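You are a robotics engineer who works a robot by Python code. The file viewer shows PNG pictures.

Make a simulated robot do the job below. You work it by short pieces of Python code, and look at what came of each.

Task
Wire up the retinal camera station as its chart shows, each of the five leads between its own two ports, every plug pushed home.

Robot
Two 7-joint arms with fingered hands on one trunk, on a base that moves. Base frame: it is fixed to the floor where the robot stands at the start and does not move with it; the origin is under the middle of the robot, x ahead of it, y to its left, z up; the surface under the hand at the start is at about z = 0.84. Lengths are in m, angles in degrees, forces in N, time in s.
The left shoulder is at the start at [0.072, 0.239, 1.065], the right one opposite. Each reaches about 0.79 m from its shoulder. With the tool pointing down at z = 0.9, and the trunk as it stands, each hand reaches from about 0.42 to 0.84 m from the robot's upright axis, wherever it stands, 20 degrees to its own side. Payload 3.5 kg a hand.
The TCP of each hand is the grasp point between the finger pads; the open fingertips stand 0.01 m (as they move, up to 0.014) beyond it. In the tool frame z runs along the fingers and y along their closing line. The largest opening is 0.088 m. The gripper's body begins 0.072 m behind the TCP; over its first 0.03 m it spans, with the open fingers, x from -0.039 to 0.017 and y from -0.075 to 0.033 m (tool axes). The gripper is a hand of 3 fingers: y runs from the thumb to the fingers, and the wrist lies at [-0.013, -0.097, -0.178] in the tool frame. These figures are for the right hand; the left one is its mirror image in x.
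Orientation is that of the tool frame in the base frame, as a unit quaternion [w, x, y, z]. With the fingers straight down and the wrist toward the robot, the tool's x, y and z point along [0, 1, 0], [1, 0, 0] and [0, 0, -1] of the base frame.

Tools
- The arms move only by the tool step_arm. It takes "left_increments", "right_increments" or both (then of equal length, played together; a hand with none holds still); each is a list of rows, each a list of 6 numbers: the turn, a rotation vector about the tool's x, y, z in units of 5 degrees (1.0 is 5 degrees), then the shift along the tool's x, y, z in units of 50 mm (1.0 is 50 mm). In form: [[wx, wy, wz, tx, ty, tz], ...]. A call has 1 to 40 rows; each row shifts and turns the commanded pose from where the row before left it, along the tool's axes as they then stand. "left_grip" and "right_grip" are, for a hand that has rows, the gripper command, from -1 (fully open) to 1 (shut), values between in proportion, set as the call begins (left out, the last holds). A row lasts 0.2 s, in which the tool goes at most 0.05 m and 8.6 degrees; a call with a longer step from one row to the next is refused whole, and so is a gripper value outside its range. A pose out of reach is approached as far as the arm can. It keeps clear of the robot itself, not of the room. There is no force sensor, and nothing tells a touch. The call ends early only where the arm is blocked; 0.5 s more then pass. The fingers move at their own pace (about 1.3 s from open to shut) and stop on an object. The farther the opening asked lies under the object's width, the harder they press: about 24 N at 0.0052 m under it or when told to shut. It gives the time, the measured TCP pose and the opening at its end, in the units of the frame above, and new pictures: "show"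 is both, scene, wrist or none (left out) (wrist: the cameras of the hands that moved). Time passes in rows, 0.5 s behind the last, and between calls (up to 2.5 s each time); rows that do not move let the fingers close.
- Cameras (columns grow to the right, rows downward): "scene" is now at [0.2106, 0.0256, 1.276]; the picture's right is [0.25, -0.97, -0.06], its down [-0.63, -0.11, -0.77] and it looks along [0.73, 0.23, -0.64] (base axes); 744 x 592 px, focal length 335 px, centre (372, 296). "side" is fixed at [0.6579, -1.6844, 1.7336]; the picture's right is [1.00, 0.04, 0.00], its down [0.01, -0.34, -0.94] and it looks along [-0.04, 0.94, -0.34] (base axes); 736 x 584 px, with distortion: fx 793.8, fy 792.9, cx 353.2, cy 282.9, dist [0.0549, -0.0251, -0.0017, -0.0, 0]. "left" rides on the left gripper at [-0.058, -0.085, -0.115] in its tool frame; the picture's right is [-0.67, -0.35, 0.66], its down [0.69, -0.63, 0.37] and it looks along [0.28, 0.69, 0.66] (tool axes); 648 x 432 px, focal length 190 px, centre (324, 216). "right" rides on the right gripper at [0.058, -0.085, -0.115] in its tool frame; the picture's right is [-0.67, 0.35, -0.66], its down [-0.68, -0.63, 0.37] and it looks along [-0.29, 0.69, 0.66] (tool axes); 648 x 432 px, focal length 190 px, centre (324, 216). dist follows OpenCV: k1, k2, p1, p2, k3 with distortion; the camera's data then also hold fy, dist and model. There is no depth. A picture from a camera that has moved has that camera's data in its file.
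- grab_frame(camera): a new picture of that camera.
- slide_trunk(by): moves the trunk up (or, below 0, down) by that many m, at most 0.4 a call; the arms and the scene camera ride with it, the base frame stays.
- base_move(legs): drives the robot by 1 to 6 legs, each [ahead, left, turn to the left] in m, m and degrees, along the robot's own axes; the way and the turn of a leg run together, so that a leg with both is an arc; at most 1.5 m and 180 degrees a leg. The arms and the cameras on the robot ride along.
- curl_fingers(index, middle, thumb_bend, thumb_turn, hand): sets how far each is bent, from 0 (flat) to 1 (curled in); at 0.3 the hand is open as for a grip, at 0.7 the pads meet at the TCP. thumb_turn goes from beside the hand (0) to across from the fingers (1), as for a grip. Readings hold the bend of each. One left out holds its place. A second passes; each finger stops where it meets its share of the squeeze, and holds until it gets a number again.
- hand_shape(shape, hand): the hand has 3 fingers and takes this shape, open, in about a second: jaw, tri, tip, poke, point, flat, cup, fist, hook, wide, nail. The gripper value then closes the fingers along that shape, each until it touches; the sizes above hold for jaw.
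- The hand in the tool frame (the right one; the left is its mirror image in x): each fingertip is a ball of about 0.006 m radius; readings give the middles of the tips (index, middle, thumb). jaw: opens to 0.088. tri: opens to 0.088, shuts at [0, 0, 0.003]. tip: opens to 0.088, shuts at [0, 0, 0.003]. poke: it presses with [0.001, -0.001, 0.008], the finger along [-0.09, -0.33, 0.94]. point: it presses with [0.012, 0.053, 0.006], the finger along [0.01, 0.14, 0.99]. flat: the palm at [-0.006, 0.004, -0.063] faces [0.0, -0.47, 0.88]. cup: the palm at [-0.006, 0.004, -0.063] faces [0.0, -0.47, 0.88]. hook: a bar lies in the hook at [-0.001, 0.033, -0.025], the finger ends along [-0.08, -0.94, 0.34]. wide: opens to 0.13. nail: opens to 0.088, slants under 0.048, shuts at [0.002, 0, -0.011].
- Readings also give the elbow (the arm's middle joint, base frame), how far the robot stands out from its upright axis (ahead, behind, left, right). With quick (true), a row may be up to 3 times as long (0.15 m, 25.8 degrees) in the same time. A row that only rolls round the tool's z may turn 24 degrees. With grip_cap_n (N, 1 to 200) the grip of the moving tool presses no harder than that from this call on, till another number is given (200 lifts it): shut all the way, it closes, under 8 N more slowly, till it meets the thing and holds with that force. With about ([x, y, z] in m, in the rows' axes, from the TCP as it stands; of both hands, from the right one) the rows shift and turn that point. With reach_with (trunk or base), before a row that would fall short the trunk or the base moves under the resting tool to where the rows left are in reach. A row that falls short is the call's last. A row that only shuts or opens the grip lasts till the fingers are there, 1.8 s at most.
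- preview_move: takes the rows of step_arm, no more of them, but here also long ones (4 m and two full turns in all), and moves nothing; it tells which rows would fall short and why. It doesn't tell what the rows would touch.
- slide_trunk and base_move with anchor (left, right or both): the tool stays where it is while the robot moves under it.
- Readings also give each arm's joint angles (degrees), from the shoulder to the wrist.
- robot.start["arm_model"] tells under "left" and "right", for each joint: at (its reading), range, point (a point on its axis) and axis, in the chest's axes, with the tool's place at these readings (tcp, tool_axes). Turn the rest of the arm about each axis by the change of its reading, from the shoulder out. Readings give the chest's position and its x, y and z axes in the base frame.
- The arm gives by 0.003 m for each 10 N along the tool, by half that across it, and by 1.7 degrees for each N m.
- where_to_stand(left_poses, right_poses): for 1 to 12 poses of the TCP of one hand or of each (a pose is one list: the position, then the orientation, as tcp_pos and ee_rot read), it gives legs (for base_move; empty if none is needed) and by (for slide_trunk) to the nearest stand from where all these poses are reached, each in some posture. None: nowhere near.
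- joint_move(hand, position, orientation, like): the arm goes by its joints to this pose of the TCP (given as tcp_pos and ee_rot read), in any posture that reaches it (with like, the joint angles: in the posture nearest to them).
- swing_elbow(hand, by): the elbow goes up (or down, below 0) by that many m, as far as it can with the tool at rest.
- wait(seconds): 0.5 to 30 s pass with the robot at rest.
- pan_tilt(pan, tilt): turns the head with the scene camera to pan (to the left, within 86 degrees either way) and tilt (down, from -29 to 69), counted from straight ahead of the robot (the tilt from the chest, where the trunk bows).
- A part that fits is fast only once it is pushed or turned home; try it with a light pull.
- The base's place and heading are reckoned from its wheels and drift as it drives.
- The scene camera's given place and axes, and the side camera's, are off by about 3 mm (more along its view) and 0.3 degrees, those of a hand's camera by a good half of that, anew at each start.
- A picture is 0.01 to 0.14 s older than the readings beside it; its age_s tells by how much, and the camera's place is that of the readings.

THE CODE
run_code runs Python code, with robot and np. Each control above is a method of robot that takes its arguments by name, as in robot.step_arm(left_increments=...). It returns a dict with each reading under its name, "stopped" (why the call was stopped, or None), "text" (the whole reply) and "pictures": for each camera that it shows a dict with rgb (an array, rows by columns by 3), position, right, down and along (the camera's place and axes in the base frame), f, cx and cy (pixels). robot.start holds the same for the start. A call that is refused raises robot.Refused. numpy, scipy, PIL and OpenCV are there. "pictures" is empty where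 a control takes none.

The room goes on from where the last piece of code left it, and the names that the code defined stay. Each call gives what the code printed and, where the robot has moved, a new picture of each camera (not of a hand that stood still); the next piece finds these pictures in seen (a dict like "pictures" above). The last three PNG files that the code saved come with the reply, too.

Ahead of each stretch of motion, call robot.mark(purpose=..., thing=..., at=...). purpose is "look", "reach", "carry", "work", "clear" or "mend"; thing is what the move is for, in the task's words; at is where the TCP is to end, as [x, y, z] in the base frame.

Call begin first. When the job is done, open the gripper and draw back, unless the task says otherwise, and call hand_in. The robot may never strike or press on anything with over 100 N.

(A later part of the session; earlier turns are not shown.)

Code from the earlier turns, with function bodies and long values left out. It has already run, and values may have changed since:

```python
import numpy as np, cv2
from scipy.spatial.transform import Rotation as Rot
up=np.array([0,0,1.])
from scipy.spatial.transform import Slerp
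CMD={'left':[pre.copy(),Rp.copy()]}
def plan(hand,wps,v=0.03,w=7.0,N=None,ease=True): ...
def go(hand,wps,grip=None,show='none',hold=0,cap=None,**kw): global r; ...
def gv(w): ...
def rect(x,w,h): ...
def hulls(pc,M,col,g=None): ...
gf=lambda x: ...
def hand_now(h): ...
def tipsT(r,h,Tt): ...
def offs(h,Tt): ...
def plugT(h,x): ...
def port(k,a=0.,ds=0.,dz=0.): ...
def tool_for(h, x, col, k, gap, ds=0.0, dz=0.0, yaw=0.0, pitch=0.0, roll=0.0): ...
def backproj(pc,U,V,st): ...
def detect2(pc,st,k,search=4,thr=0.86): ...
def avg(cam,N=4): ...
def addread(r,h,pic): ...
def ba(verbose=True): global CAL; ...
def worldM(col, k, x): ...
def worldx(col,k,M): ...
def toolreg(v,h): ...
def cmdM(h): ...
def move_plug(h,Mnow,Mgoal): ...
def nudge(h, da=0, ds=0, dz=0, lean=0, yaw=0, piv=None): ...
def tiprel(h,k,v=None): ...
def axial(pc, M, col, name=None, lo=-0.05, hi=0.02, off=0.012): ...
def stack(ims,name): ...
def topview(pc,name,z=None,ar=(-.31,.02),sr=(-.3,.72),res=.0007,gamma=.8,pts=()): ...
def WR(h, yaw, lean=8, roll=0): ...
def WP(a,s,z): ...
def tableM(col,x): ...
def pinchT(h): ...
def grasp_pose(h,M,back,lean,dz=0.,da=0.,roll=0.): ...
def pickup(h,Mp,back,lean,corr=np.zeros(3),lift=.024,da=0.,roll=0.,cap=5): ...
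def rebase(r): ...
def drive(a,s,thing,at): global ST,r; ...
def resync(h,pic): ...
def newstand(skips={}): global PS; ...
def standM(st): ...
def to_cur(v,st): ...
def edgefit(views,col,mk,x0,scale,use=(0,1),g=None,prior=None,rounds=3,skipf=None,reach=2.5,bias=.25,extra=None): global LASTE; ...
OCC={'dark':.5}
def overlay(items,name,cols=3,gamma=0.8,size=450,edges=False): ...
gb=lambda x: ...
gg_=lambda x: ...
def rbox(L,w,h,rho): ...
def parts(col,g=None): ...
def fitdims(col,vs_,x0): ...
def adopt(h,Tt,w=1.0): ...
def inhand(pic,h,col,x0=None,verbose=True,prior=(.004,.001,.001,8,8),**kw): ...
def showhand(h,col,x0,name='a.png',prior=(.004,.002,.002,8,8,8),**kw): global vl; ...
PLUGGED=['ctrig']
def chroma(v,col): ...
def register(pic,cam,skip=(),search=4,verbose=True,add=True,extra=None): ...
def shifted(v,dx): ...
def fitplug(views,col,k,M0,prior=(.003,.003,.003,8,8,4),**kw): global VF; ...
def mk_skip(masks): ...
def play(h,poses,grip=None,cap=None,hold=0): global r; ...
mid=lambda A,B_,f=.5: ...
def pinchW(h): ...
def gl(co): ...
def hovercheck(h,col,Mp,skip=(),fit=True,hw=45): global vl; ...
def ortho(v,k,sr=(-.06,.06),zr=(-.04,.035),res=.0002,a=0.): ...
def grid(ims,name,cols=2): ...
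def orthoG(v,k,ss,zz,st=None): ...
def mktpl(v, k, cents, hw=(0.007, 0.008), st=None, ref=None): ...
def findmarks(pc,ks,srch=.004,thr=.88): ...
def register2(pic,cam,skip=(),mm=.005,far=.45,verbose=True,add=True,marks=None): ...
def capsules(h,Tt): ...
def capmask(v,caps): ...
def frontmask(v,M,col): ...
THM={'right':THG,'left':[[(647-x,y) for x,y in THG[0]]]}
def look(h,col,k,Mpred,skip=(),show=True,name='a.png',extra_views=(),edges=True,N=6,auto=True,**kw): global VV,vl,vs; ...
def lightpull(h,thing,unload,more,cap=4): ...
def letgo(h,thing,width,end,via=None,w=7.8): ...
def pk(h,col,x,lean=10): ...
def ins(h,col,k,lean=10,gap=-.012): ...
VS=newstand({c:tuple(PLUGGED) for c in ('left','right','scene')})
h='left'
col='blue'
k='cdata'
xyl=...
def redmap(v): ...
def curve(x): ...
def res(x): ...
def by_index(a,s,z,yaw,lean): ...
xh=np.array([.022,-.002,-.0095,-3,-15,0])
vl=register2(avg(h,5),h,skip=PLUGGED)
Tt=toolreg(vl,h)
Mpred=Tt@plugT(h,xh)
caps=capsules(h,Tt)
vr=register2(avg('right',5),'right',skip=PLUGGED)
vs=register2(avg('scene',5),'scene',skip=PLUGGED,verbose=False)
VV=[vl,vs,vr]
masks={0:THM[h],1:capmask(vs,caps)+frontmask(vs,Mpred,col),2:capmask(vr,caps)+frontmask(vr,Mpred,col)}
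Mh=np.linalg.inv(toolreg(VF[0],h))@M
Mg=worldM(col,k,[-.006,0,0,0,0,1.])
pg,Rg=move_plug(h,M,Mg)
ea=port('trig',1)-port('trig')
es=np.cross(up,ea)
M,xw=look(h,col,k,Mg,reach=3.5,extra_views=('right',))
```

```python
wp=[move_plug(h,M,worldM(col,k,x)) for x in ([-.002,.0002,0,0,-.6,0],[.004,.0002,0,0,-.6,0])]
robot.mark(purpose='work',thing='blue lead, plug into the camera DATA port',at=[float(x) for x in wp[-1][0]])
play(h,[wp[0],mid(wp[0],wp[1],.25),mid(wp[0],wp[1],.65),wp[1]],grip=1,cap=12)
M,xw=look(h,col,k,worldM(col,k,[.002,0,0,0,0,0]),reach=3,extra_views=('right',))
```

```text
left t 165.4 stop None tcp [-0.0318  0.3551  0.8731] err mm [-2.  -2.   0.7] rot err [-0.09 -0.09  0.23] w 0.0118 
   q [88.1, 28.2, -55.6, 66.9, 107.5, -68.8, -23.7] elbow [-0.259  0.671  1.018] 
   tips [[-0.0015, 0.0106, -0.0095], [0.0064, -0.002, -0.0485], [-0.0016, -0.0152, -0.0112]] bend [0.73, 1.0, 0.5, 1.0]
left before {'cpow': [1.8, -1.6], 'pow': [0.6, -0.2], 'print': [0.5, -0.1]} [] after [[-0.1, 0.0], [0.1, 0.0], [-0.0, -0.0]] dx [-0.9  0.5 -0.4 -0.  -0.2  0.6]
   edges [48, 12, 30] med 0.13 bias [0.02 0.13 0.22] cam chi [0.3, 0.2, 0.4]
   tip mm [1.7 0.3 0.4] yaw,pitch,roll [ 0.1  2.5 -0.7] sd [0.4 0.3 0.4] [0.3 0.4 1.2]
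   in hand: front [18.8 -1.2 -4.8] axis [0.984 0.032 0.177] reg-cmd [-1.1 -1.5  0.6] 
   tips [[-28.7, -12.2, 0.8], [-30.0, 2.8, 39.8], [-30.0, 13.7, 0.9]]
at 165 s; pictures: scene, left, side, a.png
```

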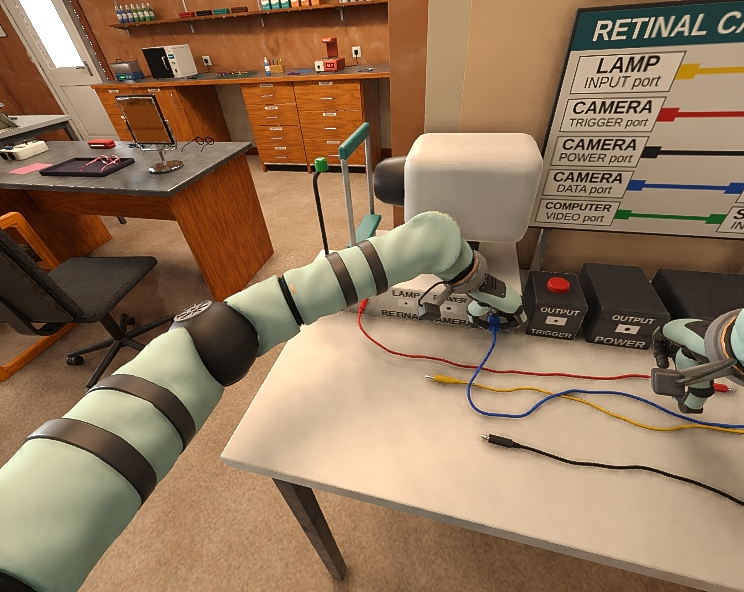

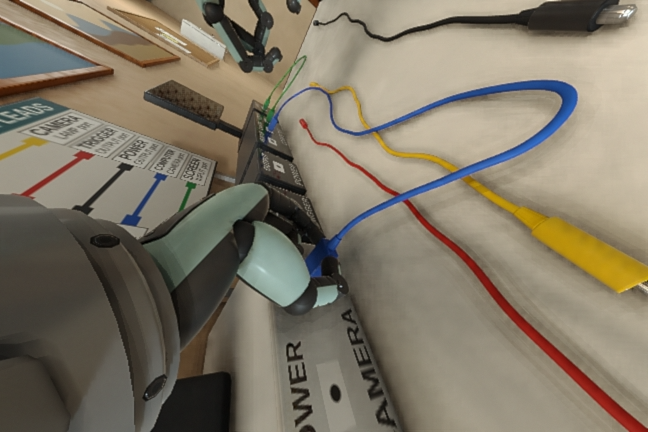

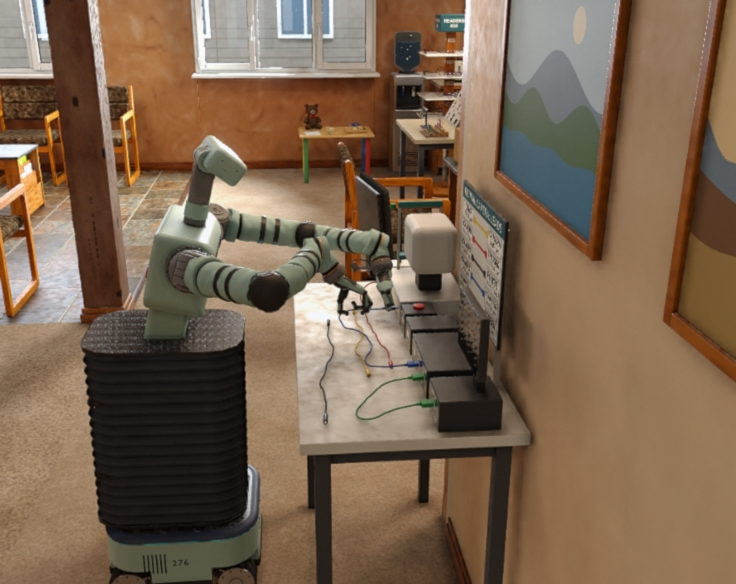

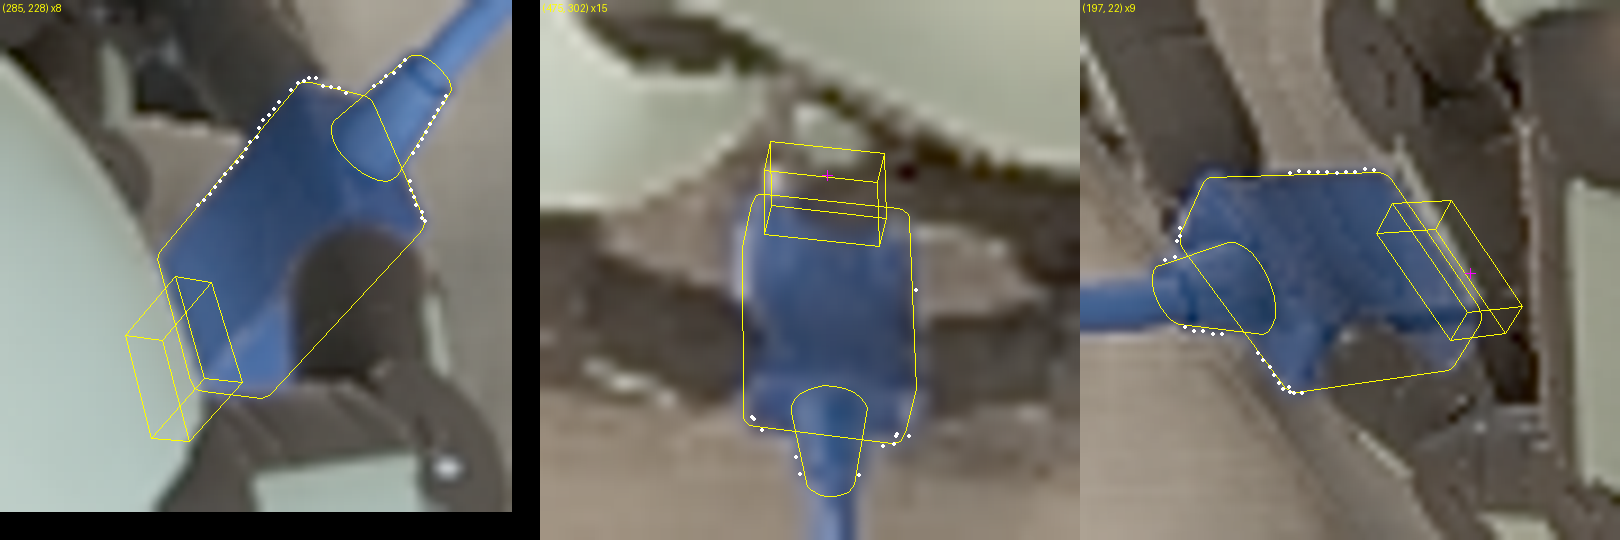

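```python
A=tuple(CMD[h]); Bk=nudge(h,da=.0132,dz=.0005)
robot.mark(purpose='work',thing='blue lead, push the plug home in the camera DATA port',at=[float(x) for x in Bk[0]])
play(h,[A]+plan(h,[Bk],N=7)[1],grip=1,cap=20)
M,xw=look(h,col,k,worldM(col,k,[.0085,0,0,0,0,0]),reach=4,extra_views=('right',))
```

```text
left t 167.5 stop None tcp [-0.0185  0.3565  0.8747] err mm [-1.9 -0.6  1.8] rot err [-0.11  0.02  0.35] w 0.0118 
   q [88.9, 26.4, -54.7, 61.8, 108.9, -69.8, -27.1] elbow [-0.258  0.657  1.017] 
   tips [[-0.0041, 0.0103, -0.0113], [0.0064, -0.002, -0.0485], [-0.0046, -0.0137, -0.012]] bend [0.73, 1.0, 0.5, 1.0]
left before {'cpow': [1.6, -0.6], 'pow': [0.5, -0.2], 'print': [0.4, -0.2]} [] after [[-0.1, 0.0], [0.0, -0.0], [-0.0, 0.0]] dx [-0.7  0.3  0.  -0.2 -0.2  0.3]
   edges [59, 14, 26] med 0.12 bias [0.25 0.14 0.16] cam chi [0.2, 0.1, 0.3]
   tip mm [9.3 0.3 0.3] yaw,pitch,roll [-0.2 -0.  -2.3] sd [0.4 0.3 0.4] [0.3 0.4 1.2]
   in hand: front [14.4 -1.2 -5. ] axis [0.974 0.034 0.222] reg-cmd [-2.4 -1.3  1.2] 
   tips [[-19.7, -11.7, 3.1], [-18.1, 3.0, 40.9], [-21.1, 12.3, 2.2]]
at 168 s; pictures: scene, left, side, a.png
```

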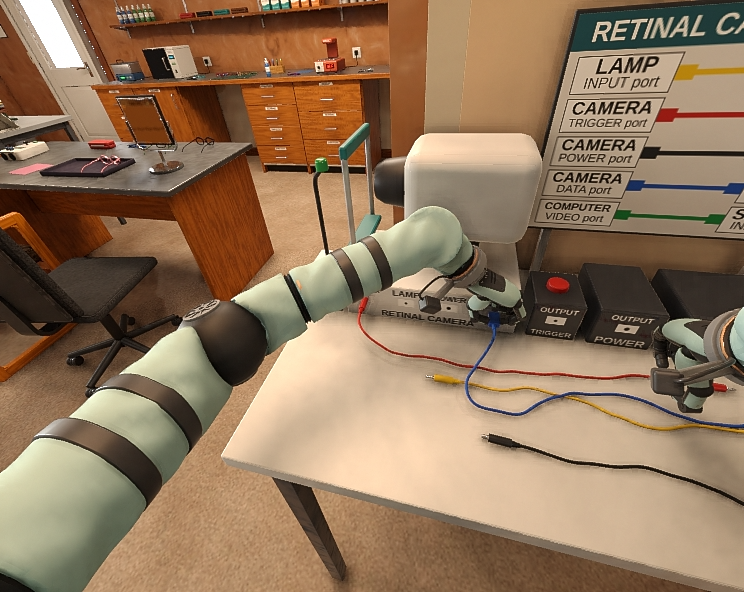

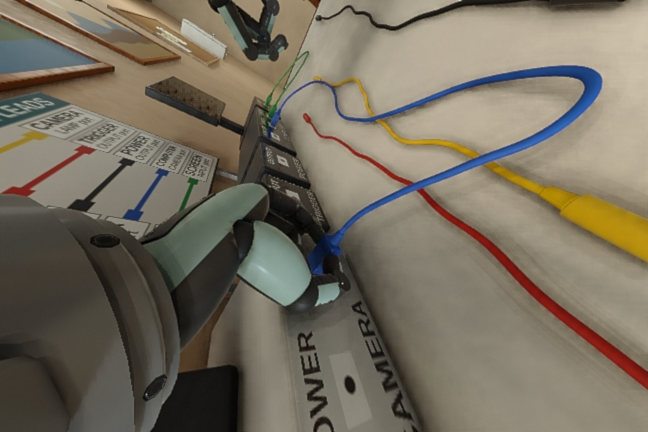

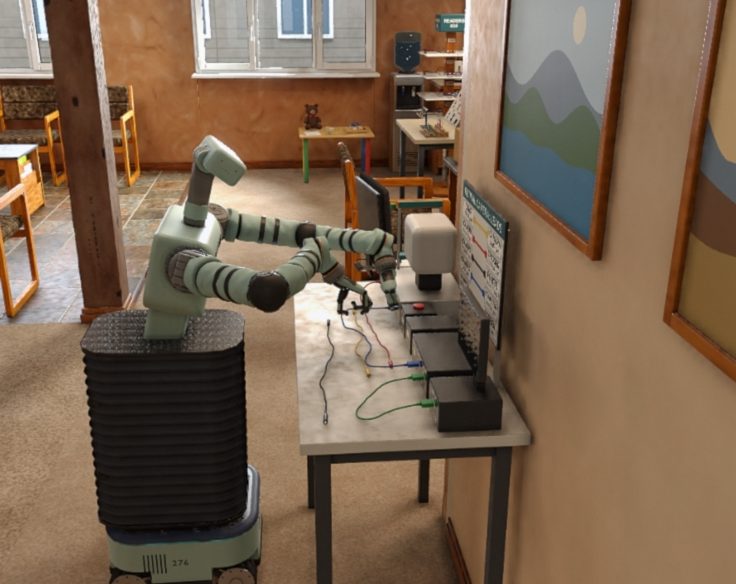

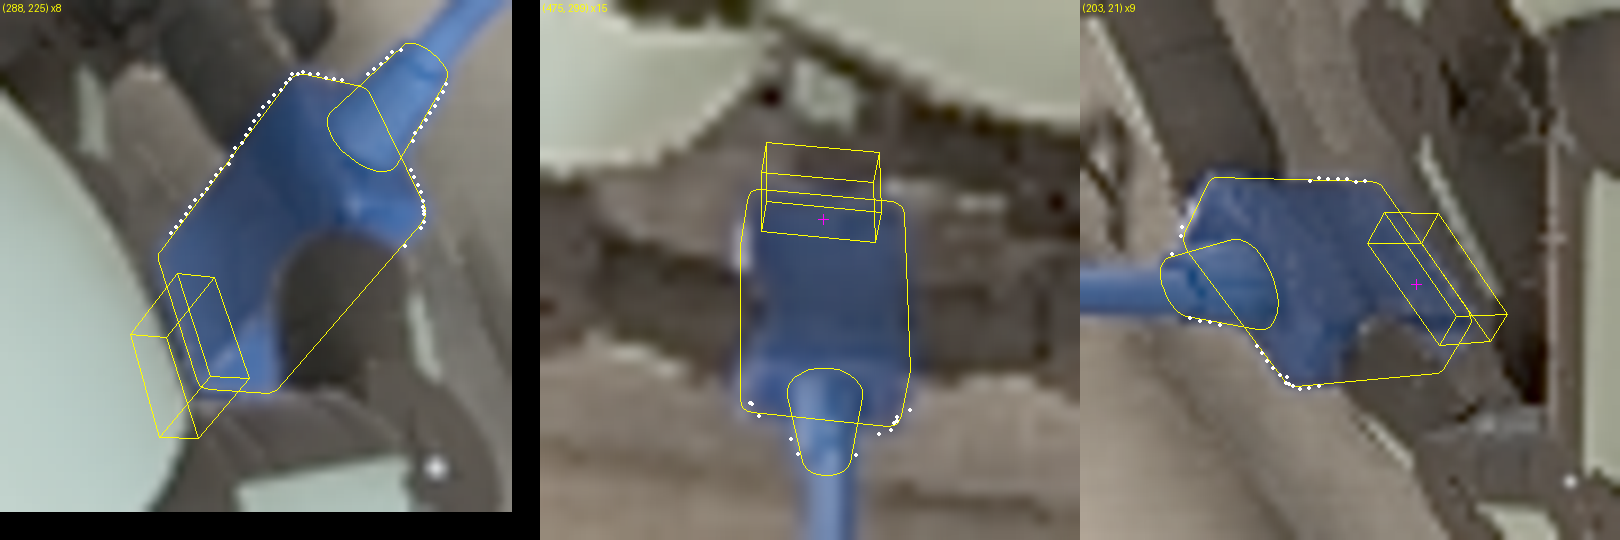

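```python
go(h,[nudge(h,da=.0024,dz=-.0003)],N=2)
M,xw=look(h,col,k,worldM(col,k,[.0095,0,0,0,0,0]),reach=3,extra_views=('right',),show=False)
if .009<xw[0]<.0101:
    lightpull(h,'blue lead, light pull on the plug in the camera DATA port',.0048,.006)
    M,xw=look(h,col,k,worldM(col,k,[.0094,0,0,0,0,0]),reach=3,extra_views=('right',))
```

```text
left t 168.2 stop None tcp [-0.0183  0.3544  0.8751] err mm [-4.1 -2.7  2.5] rot err [-0.13  0.13  0.47] w 0.0118 
   q [89.1, 26.0, -54.5, 60.9, 109.2, -70.0, -27.7] elbow [-0.261  0.659  1.019] 
   tips [[-0.0041, 0.0103, -0.0113], [0.0064, -0.002, -0.0485], [-0.0046, -0.0137, -0.012]] bend [0.73, 1.0, 0.5, 1.0]
left before {'cpow': [-0.4, -2.1], 'pow': [-0.4, -0.5], 'print': [-0.2, -0.1]} [] after [[-0.1, 0.0], [0.1, 0.1], [-0.0, -0.1]] dx [ 0.2  0.8 -0.4  0.3  0.7  0.8]
   edges [63, 15, 27] med 0.1 bias [ 0.21 -0.11  0.08] cam chi [0.4, 0.5, 0.3]
   tip mm [9.7 0.1 0.4] yaw,pitch,roll [ 0.3 -0.1 -2.1] sd [0.4 0.3 0.4] [0.3 0.4 1.1]
   in hand: front [14.1 -1.3 -4.7] axis [0.974 0.025 0.224] reg-cmd [-4.2 -1.5  2. ] 
   tips [[-19.2, -11.9, 3.6], [-17.6, 2.7, 41.4], [-20.5, 12.1, 2.7]]
left t 169.1 stop None tcp [-0.0196  0.3563  0.8742] err mm [-0.6 -0.8  1.6] rot err [-0.08  0.14  0.01] w 0.0118 
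   q [88.9, 26.6, -54.7, 62.4, 108.6, -69.7, -26.5] elbow [-0.259  0.66   1.017] 
   tips [[-0.0033, 0.011, -0.011], [0.0064, -0.002, -0.0485], [-0.0046, -0.0137, -0.012]] bend [0.73, 1.0, 0.5, 1.0]
left t 170.4 stop None tcp [-0.0245  0.3554  0.8732] err mm [ 0.5 -1.6  0.6] rot err [-0.07  0.03  0.01] w 0.0118 
   q [88.4, 27.5, -55.0, 64.8, 108.0, -69.5, -24.8] elbow [-0.26   0.668  1.014] 
   tips [[-0.002, 0.0111, -0.0102], [0.0071, -0.0024, -0.048], [-0.001, -0.014, -0.0118]] bend [0.73, 1.0, 0.5, 1.0]
left before {'cpow': [2.7, -2.7], 'pow': [0.8, -1.4], 'print': [0.7, -1.1]} [] after [[-0.1, 0.0], [0.0, 0.1], [-0.0, -0.0]] dx [-1.3  1.6  0.4 -1.3 -0.4  0.1]
   edges [44, 12, 26] med 0.11 bias [0.11 0.13 0.12] cam chi [0.6, 0.3, 1.0]
   tip mm [ 9.4 -0.1  0.7] yaw,pitch,roll [-0.8  1.  -0.1] sd [0.4 0.3 0.4] [0.4 0.5 1.2]
   in hand: front [19.4 -0.3 -4.5] axis [0.978 0.05  0.202] reg-cmd [ 1.  -0.8  1.1] 
   tips [[-22.3, -12.0, 2.1], [-22.2, 3.8, 40.1], [-22.6, 13.2, 2.4]]
at 170 s; pictures: scene, left, side, a.png
```

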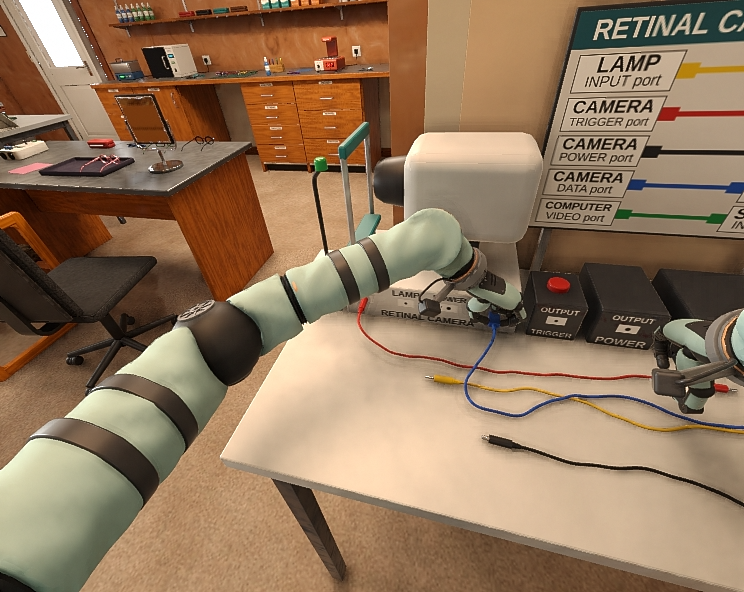

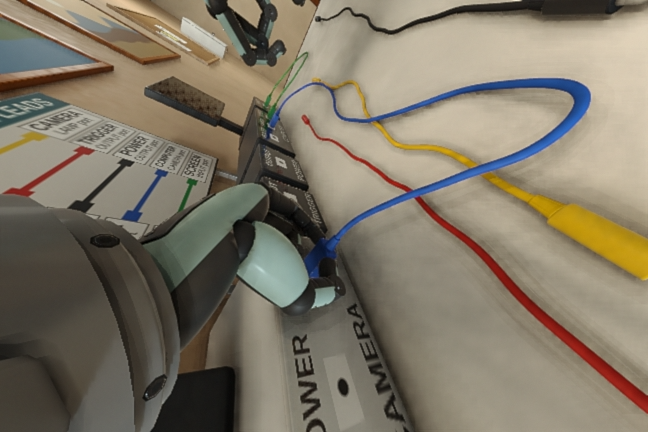

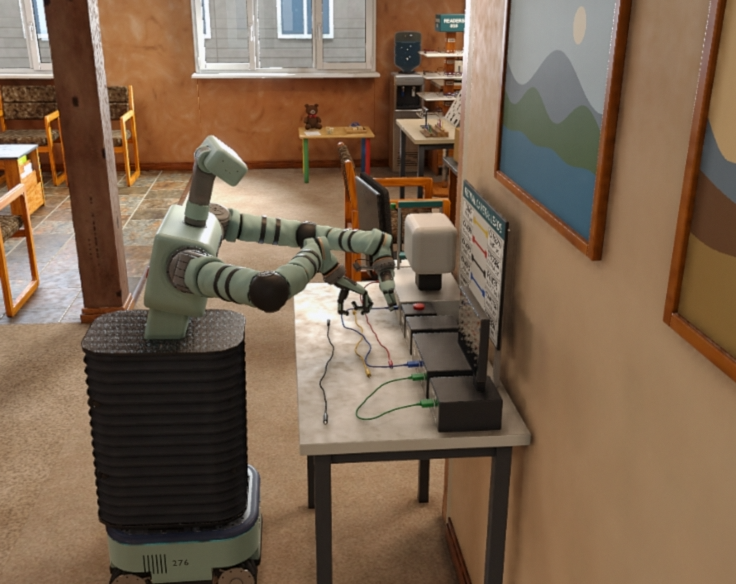

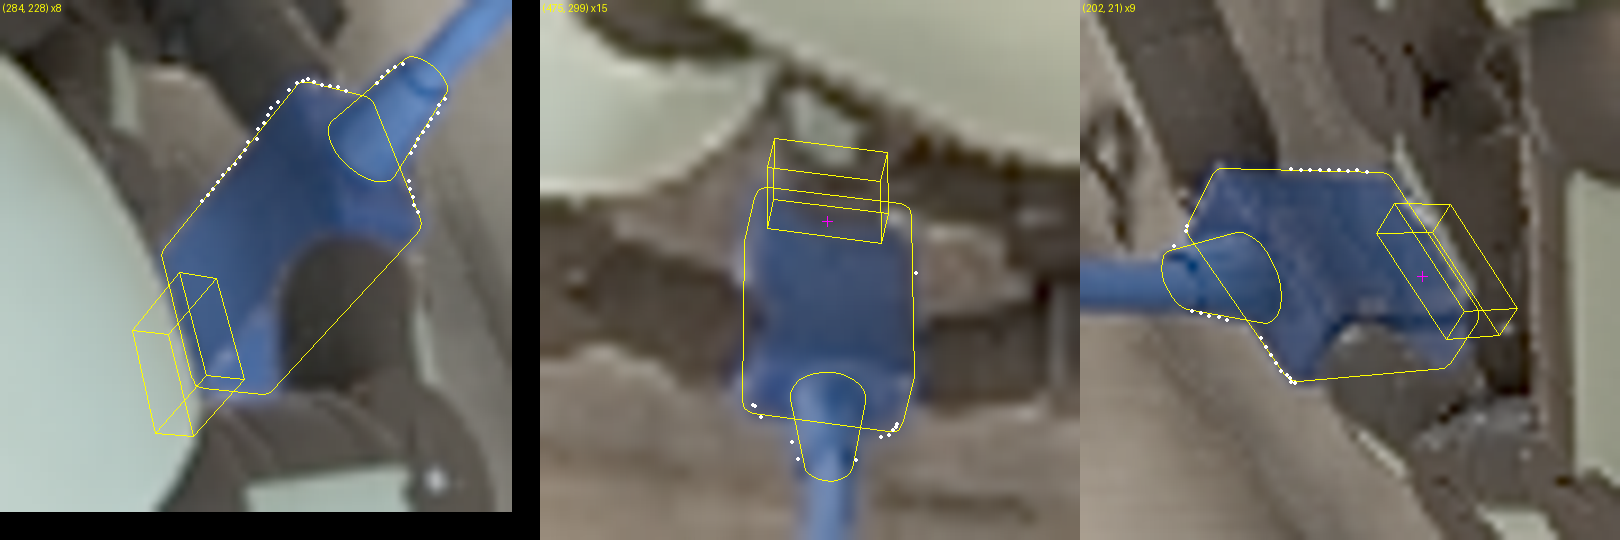

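```python
PLUGGED.append('cdata')
A=tuple(CMD[h]); W1=nudge(h,da=-.003,dz=.014); W2=nudge(h,da=-.035,dz=.042,ds=.012)
robot.mark(purpose='clear',thing='blue lead',at=[float(x) for x in W2[0]])
play(h,[A,A,A]+plan(h,[W1,W2],v=.025)[1],grip=gv(.026),cap=5)
col='yellow'; k='lamp'; BACK=.0215; LEAN=5
vs=register2(avg('scene',5),'scene',skip=PLUGGED,verbose=False); vl=register2(avg(h,5),h,skip=PLUGGED)
OCC['dark']=.4
xyl=edgefit([vs,vl],'yellow',lambda x,i:tableM('yellow',x),xyl,[.001,.001,1],rounds=5,reach=3)
OCC['dark']=.1
Mp=tableM(col,xyl); p,R=grasp_pose(h,Mp,BACK,LEAN)
overlay([(v,Mp,col,45) for v in (vs,vl)],'b.png')
p0,R0=CMD[h]; Rm=Slerp([0,1],Rot.from_matrix([R0,R]))([.8]).as_matrix()[0]
robot.mark(purpose='reach',thing='yellow lead, plug for the LAMP INPUT port',at=[float(x) for x in p])
go(h,[(p+[0,0,.062]+.004*es,Rm),(p+[0,0,.018],R)],w=7.8,grip=gv(.0205))
Tt=hovercheck(h,col,Mp)
```

```text
left t 173.0 stop None tcp [-0.0608  0.3683  0.9155] err mm [-0.8 -0.6  0.9] rot err [-0.09  0.26  0.01] w 0.0266 
   q [89.5, 35.1, -55.0, 79.6, 108.4, -71.9, -13.6] elbow [-0.265  0.701  1.035] 
   tips [[-0.0007, 0.0188, -0.0093], [0.0065, -0.0035, -0.0404], [-0.0001, -0.0203, -0.012]] bend [0.69, 0.93, 0.5, 1.0]
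left before {'cpow': [1.9, -0.7], 'pow': [0.5, -0.7], 'print': [0.4, -0.6]} [] after [[-0.1, -0.0], [0.1, 0.1], [-0.0, -0.0]] dx [-1.2  0.8  0.6 -0.9  0.   0.9]
edges [50, 158] med 0.15 x [-0.1213, 0.4455, 90.2458] sd [0.0, 0.0001, 0.0928] bias [-0.04  0.18]
left t 176.0 stop None tcp [-0.1273  0.4202  0.8564] err mm [-0.8 -1.8  2.7] rot err [ 0.07 -0.04 -0.1 ] w 0.0204 
   q [98.6, 37.8, -79.5, 106.9, 85.4, -107.4, 125.6] elbow [-0.257  0.701  1.074] 
   tips [[-0.0023, 0.0161, -0.0102], [0.0065, -0.0023, -0.0402], [-0.002, -0.0174, -0.0116]] bend [0.71, 0.93, 0.5, 1.0]
left before {'cpow': [0.8, 0.0], 'trig': [1.7, -0.5]} [] after [[0.0, -0.0], [-0.1, 0.0]] dx [-1.  -0.2  0.6 -0.1 -0.4 -0.9]
tips in plug frame mm [[-23.6, -16.5, 22.0], [-23.4, 17.0, 23.4]] reg-cmd [-0.  -1.9  3.8]
at 176 s; pictures: scene, left, side, b.png, a.png
```

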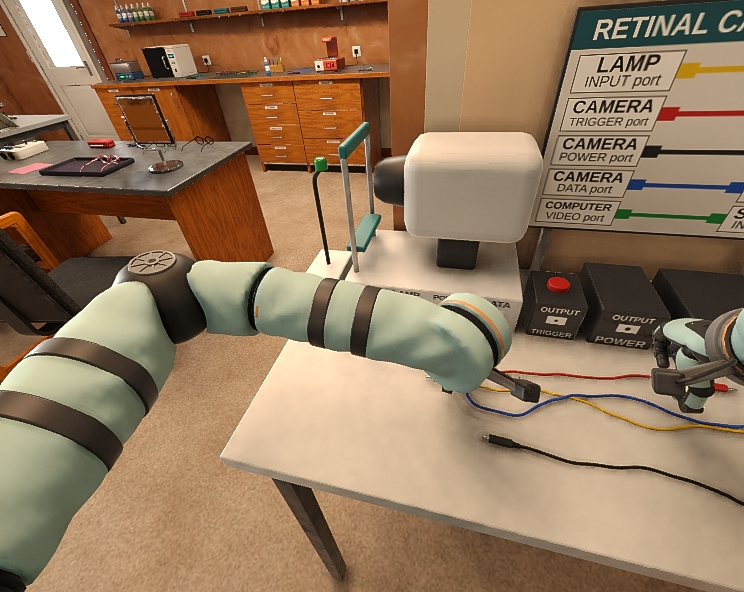

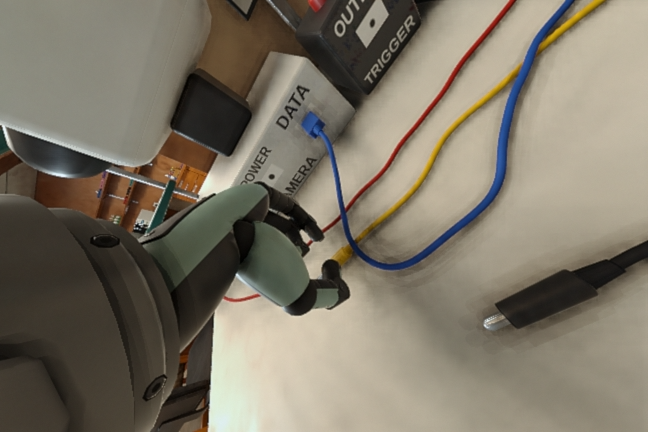

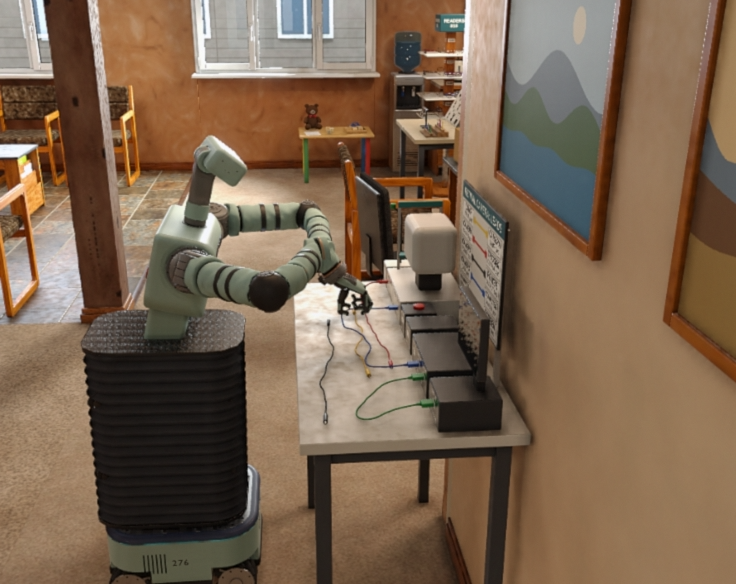

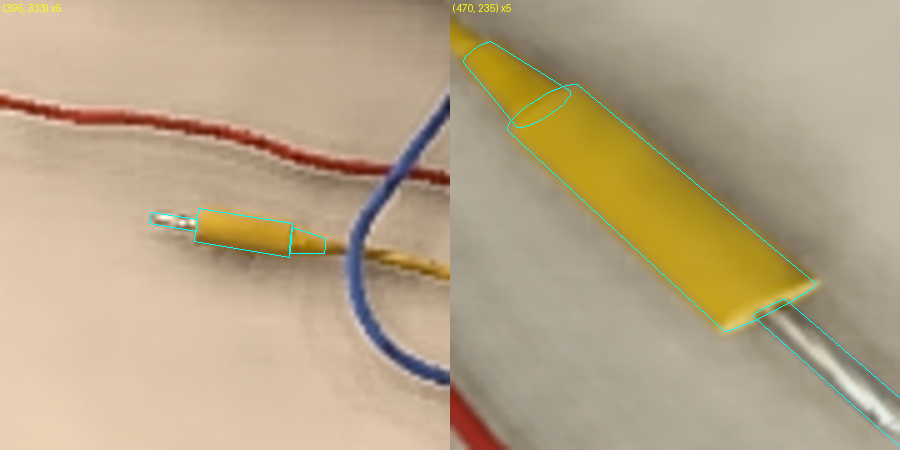

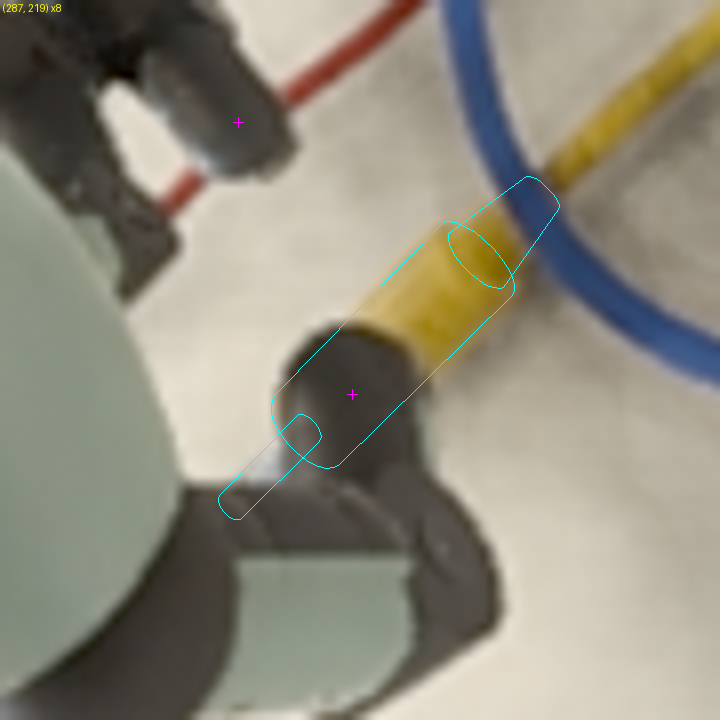

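```python
adopt(h,Tt,.8)
pickup(h,Mp,BACK,LEAN,lift=.016)
xh=showhand(h,col,[BACK,-.0015,-.009,0,-LEAN],rounds=4,reach=3.5,skipf=mk_skip({0:THM[h]}),prior=(.004,.001,.003,8,8))
```

```text
left t 177.0 stop None tcp [-0.1257  0.4214  0.8354] err mm [ 0.8 -0.5 -0.3] rot err [-0.11  0.11  0.06] w 0.0208 
   q [96.2, 37.2, -80.5, 106.3, 81.7, -105.8, 125.2] elbow [-0.256  0.703  1.059] 
   tips [[-0.002, 0.0161, -0.0108], [0.0065, -0.0023, -0.0402], [-0.002, -0.0174, -0.0116]] bend [0.71, 0.93, 0.5, 1.0]
left t 177.7 stop None tcp [-0.1252  0.4213  0.8354] err mm [ 1.3 -0.7 -0.3] rot err [-0.11  0.11  0.06] w 0.0118 
   q [96.2, 37.2, -80.5, 106.3, 81.6, -105.8, 125.2] elbow [-0.256  0.703  1.059] 
   tips [[-0.0025, 0.0096, -0.011], [0.0065, -0.0023, -0.0402], [-0.0016, -0.0127, -0.0108]] bend [0.74, 0.93, 0.5, 1.0]
left t 178.7 stop None tcp [-0.1272  0.4223  0.8489] err mm [-0.7  0.4 -2.8] rot err [0.05 0.12 0.06] w 0.0055 
   q [97.7, 37.9, -79.8, 107.0, 84.1, -106.8, 125.3] elbow [-0.263  0.703  1.067] 
   tips [[-0.0035, 0.0074, -0.01], [0.0074, -0.0025, -0.0457], [-0.0016, -0.0127, -0.0108]] bend [0.75, 0.98, 0.5, 1.0]
edges [51] med 0.14 x [0.0218, -0.0019, -0.0091, -2.5253, -5.2928] sd [0.0007, 0.0009, 0.0011, 3.8474, 4.8251] bias [0.27]
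at 179 s; pictures: scene, left, side, a.png
```

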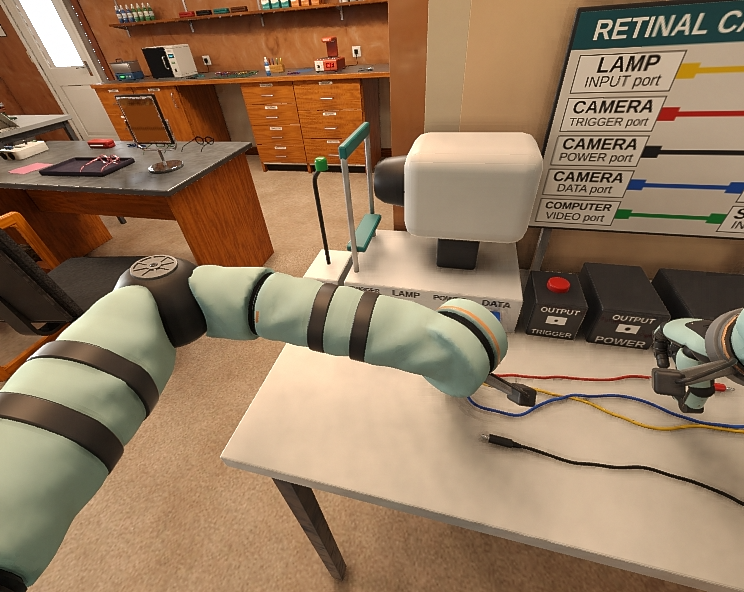

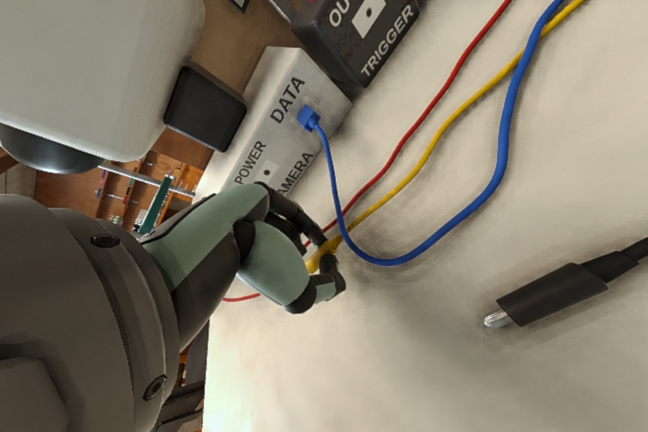

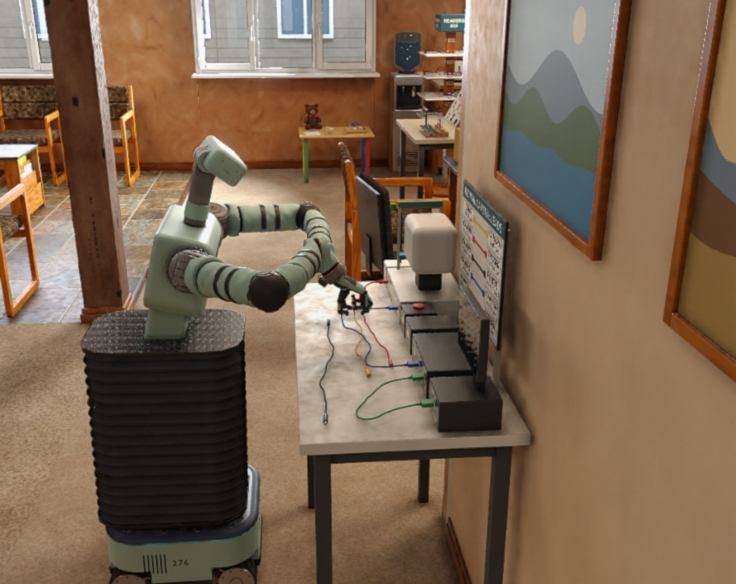

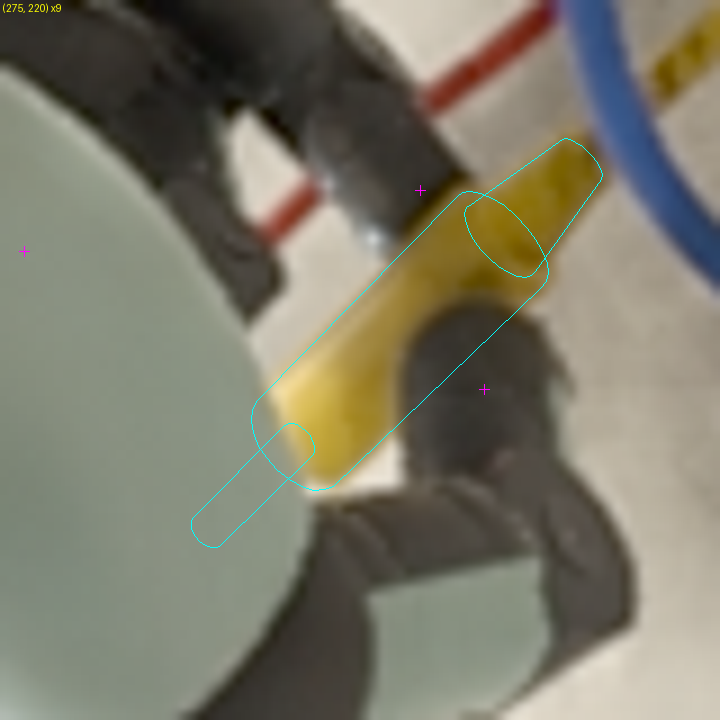

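```python
wps=[(WP(-.127,.52,.862),None),(WP(-.14,.66,.895),WR(h,88,5)),(WP(-.15,.79,.95),WR(h,85,5))]
print(robot.preview_move(left_increments=plan(h,wps,v=.03)[0])['text'])
robot.mark(purpose='carry',thing='yellow lead, drawn out from under the blue lead on the way to the LAMP INPUT port',at=[float(x) for x in wps[-1][0]])
go(h,wps,v=.03)
vs=register2(avg('scene',3),'scene',skip=PLUGGED,verbose=False); vl=register2(avg(h,6),h,skip=PLUGGED)
topview(vs,'a.png',sr=(-.0,.85),ar=(-.31,.03),res=.0006)
```

```text
every row is in reach
left fingertips at the last pose, as now bent (base frame): [[0.491, 0.85, 0.957], [0.481, 0.857, 0.994], [0.472, 0.85, 0.958]]
left t 182.7 stop None tcp [-0.1605  0.7853  0.9472] err mm [-3.2  0.4 -2.8] rot err [ 0.14 -0.05 -0.15] w 0.0054 
   q [80.8, 108.1, -64.8, 121.4, 96.3, -63.0, 54.9] elbow [-0.515  0.923  1.158] 
   tips [[-0.0035, 0.0074, -0.01], [0.0069, -0.0017, -0.0476], [-0.002, -0.0117, -0.0116]] bend [0.74, 1.0, 0.5, 1.0]
left before {'lamp': [0.5, 0.1]} [] after [[-0.0, -0.0]] dx [-0.5 -0.1  0.   0.1 -0.6 -0.3]
at 183 s; pictures: scene, left, side, a.png
```

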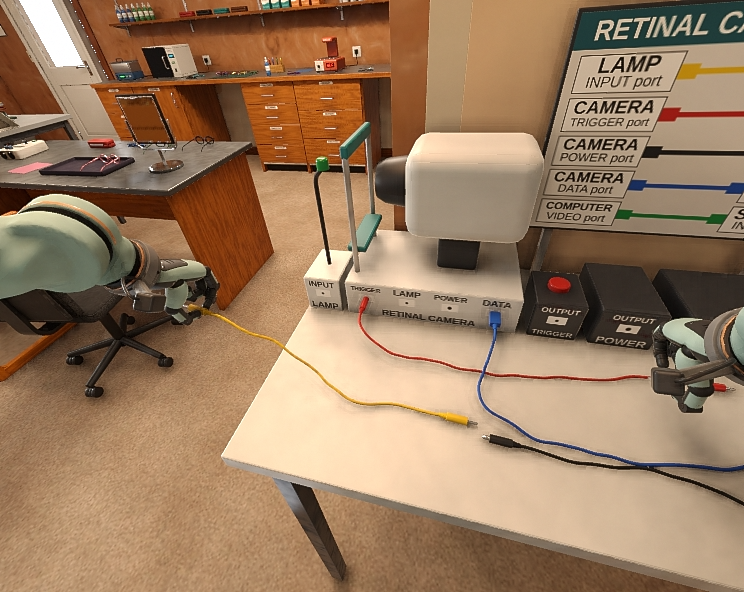

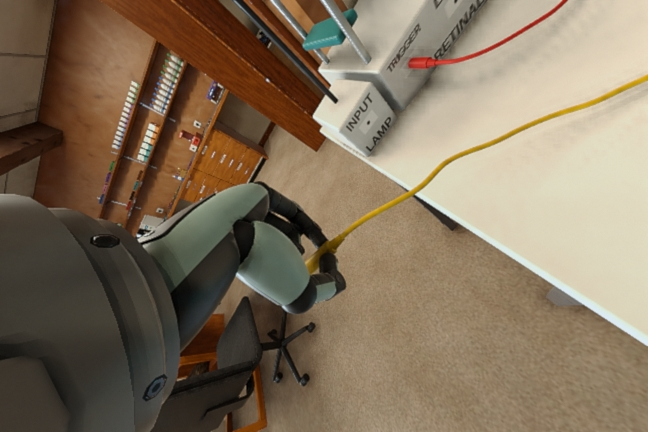

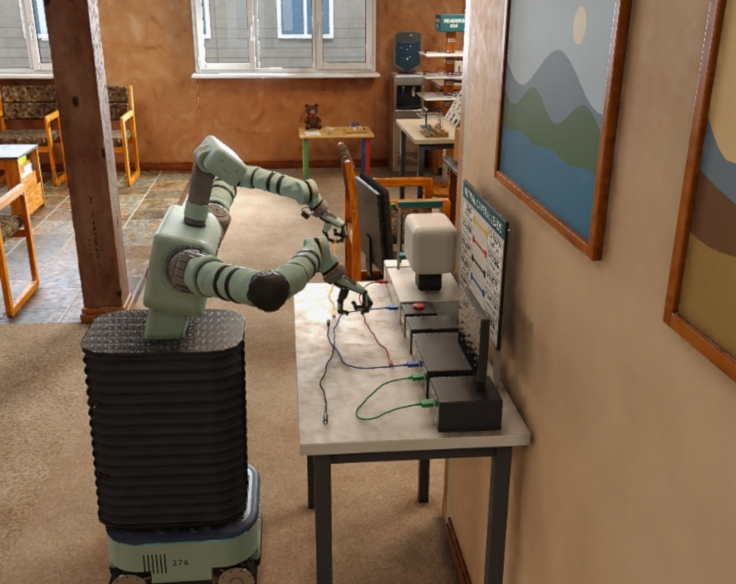

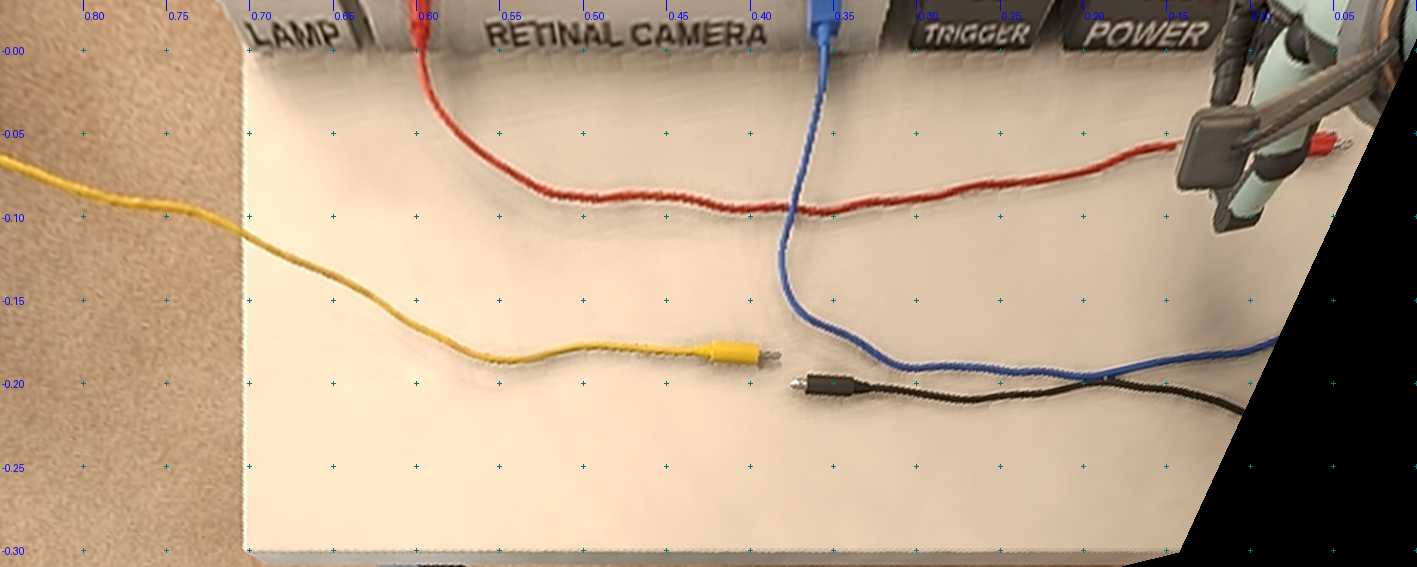

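```python
vs=register2(avg('scene',8),'scene',skip=PLUGGED,verbose=True,add=False); vr=register2(avg('right',8),'right',skip=PLUGGED,add=False); vl=register2(avg(h,8),h,skip=PLUGGED,add=False)
grid([ortho(v,'lamp',sr=(-.05,.05),res=.0002) for v in (vl,vs)],'a.png')
grid([ortho(v,'cpow',sr=(-.12,.19),res=.0003) for v in (vl,vs,VS['left'],vr)],'b.png',cols=1)
grid([ortho(v,'trig',sr=(-.16,.06),res=.0003) for v in (vs,vr)],'c.png',cols=1)
```

```text
scene before {'lamp': [-0.1, 0.2], 'clamp': [0.0, 0.2], 'cpow': [0.0, 0.2], 'trig': [0.1, 0.2], 'pow': [0.1, 0.2]} [] after [[0.1, 0.0], [-0.0, 0.0], [-0.0, -0.0], [0.0, -0.0], [-0.0, 0.0]] dx [ 0.  -0.1  0.3  0.4  0.1  0.1]
right before {'trig': [-0.2, 0.4], 'pow': [-0.2, 0.5]} [] after [[0.0, 0.0], [0.0, -0.1]] dx [ 0.2 -0.5  0.2  0.5  0.2 -0.1]
left before {'lamp': [0.5, 0.1]} [] after [[-0.0, -0.0]] dx [-0.5 -0.1  0.   0.1 -0.5 -0.3]
at 183 s; pictures: a.png, b.png, c.png
```

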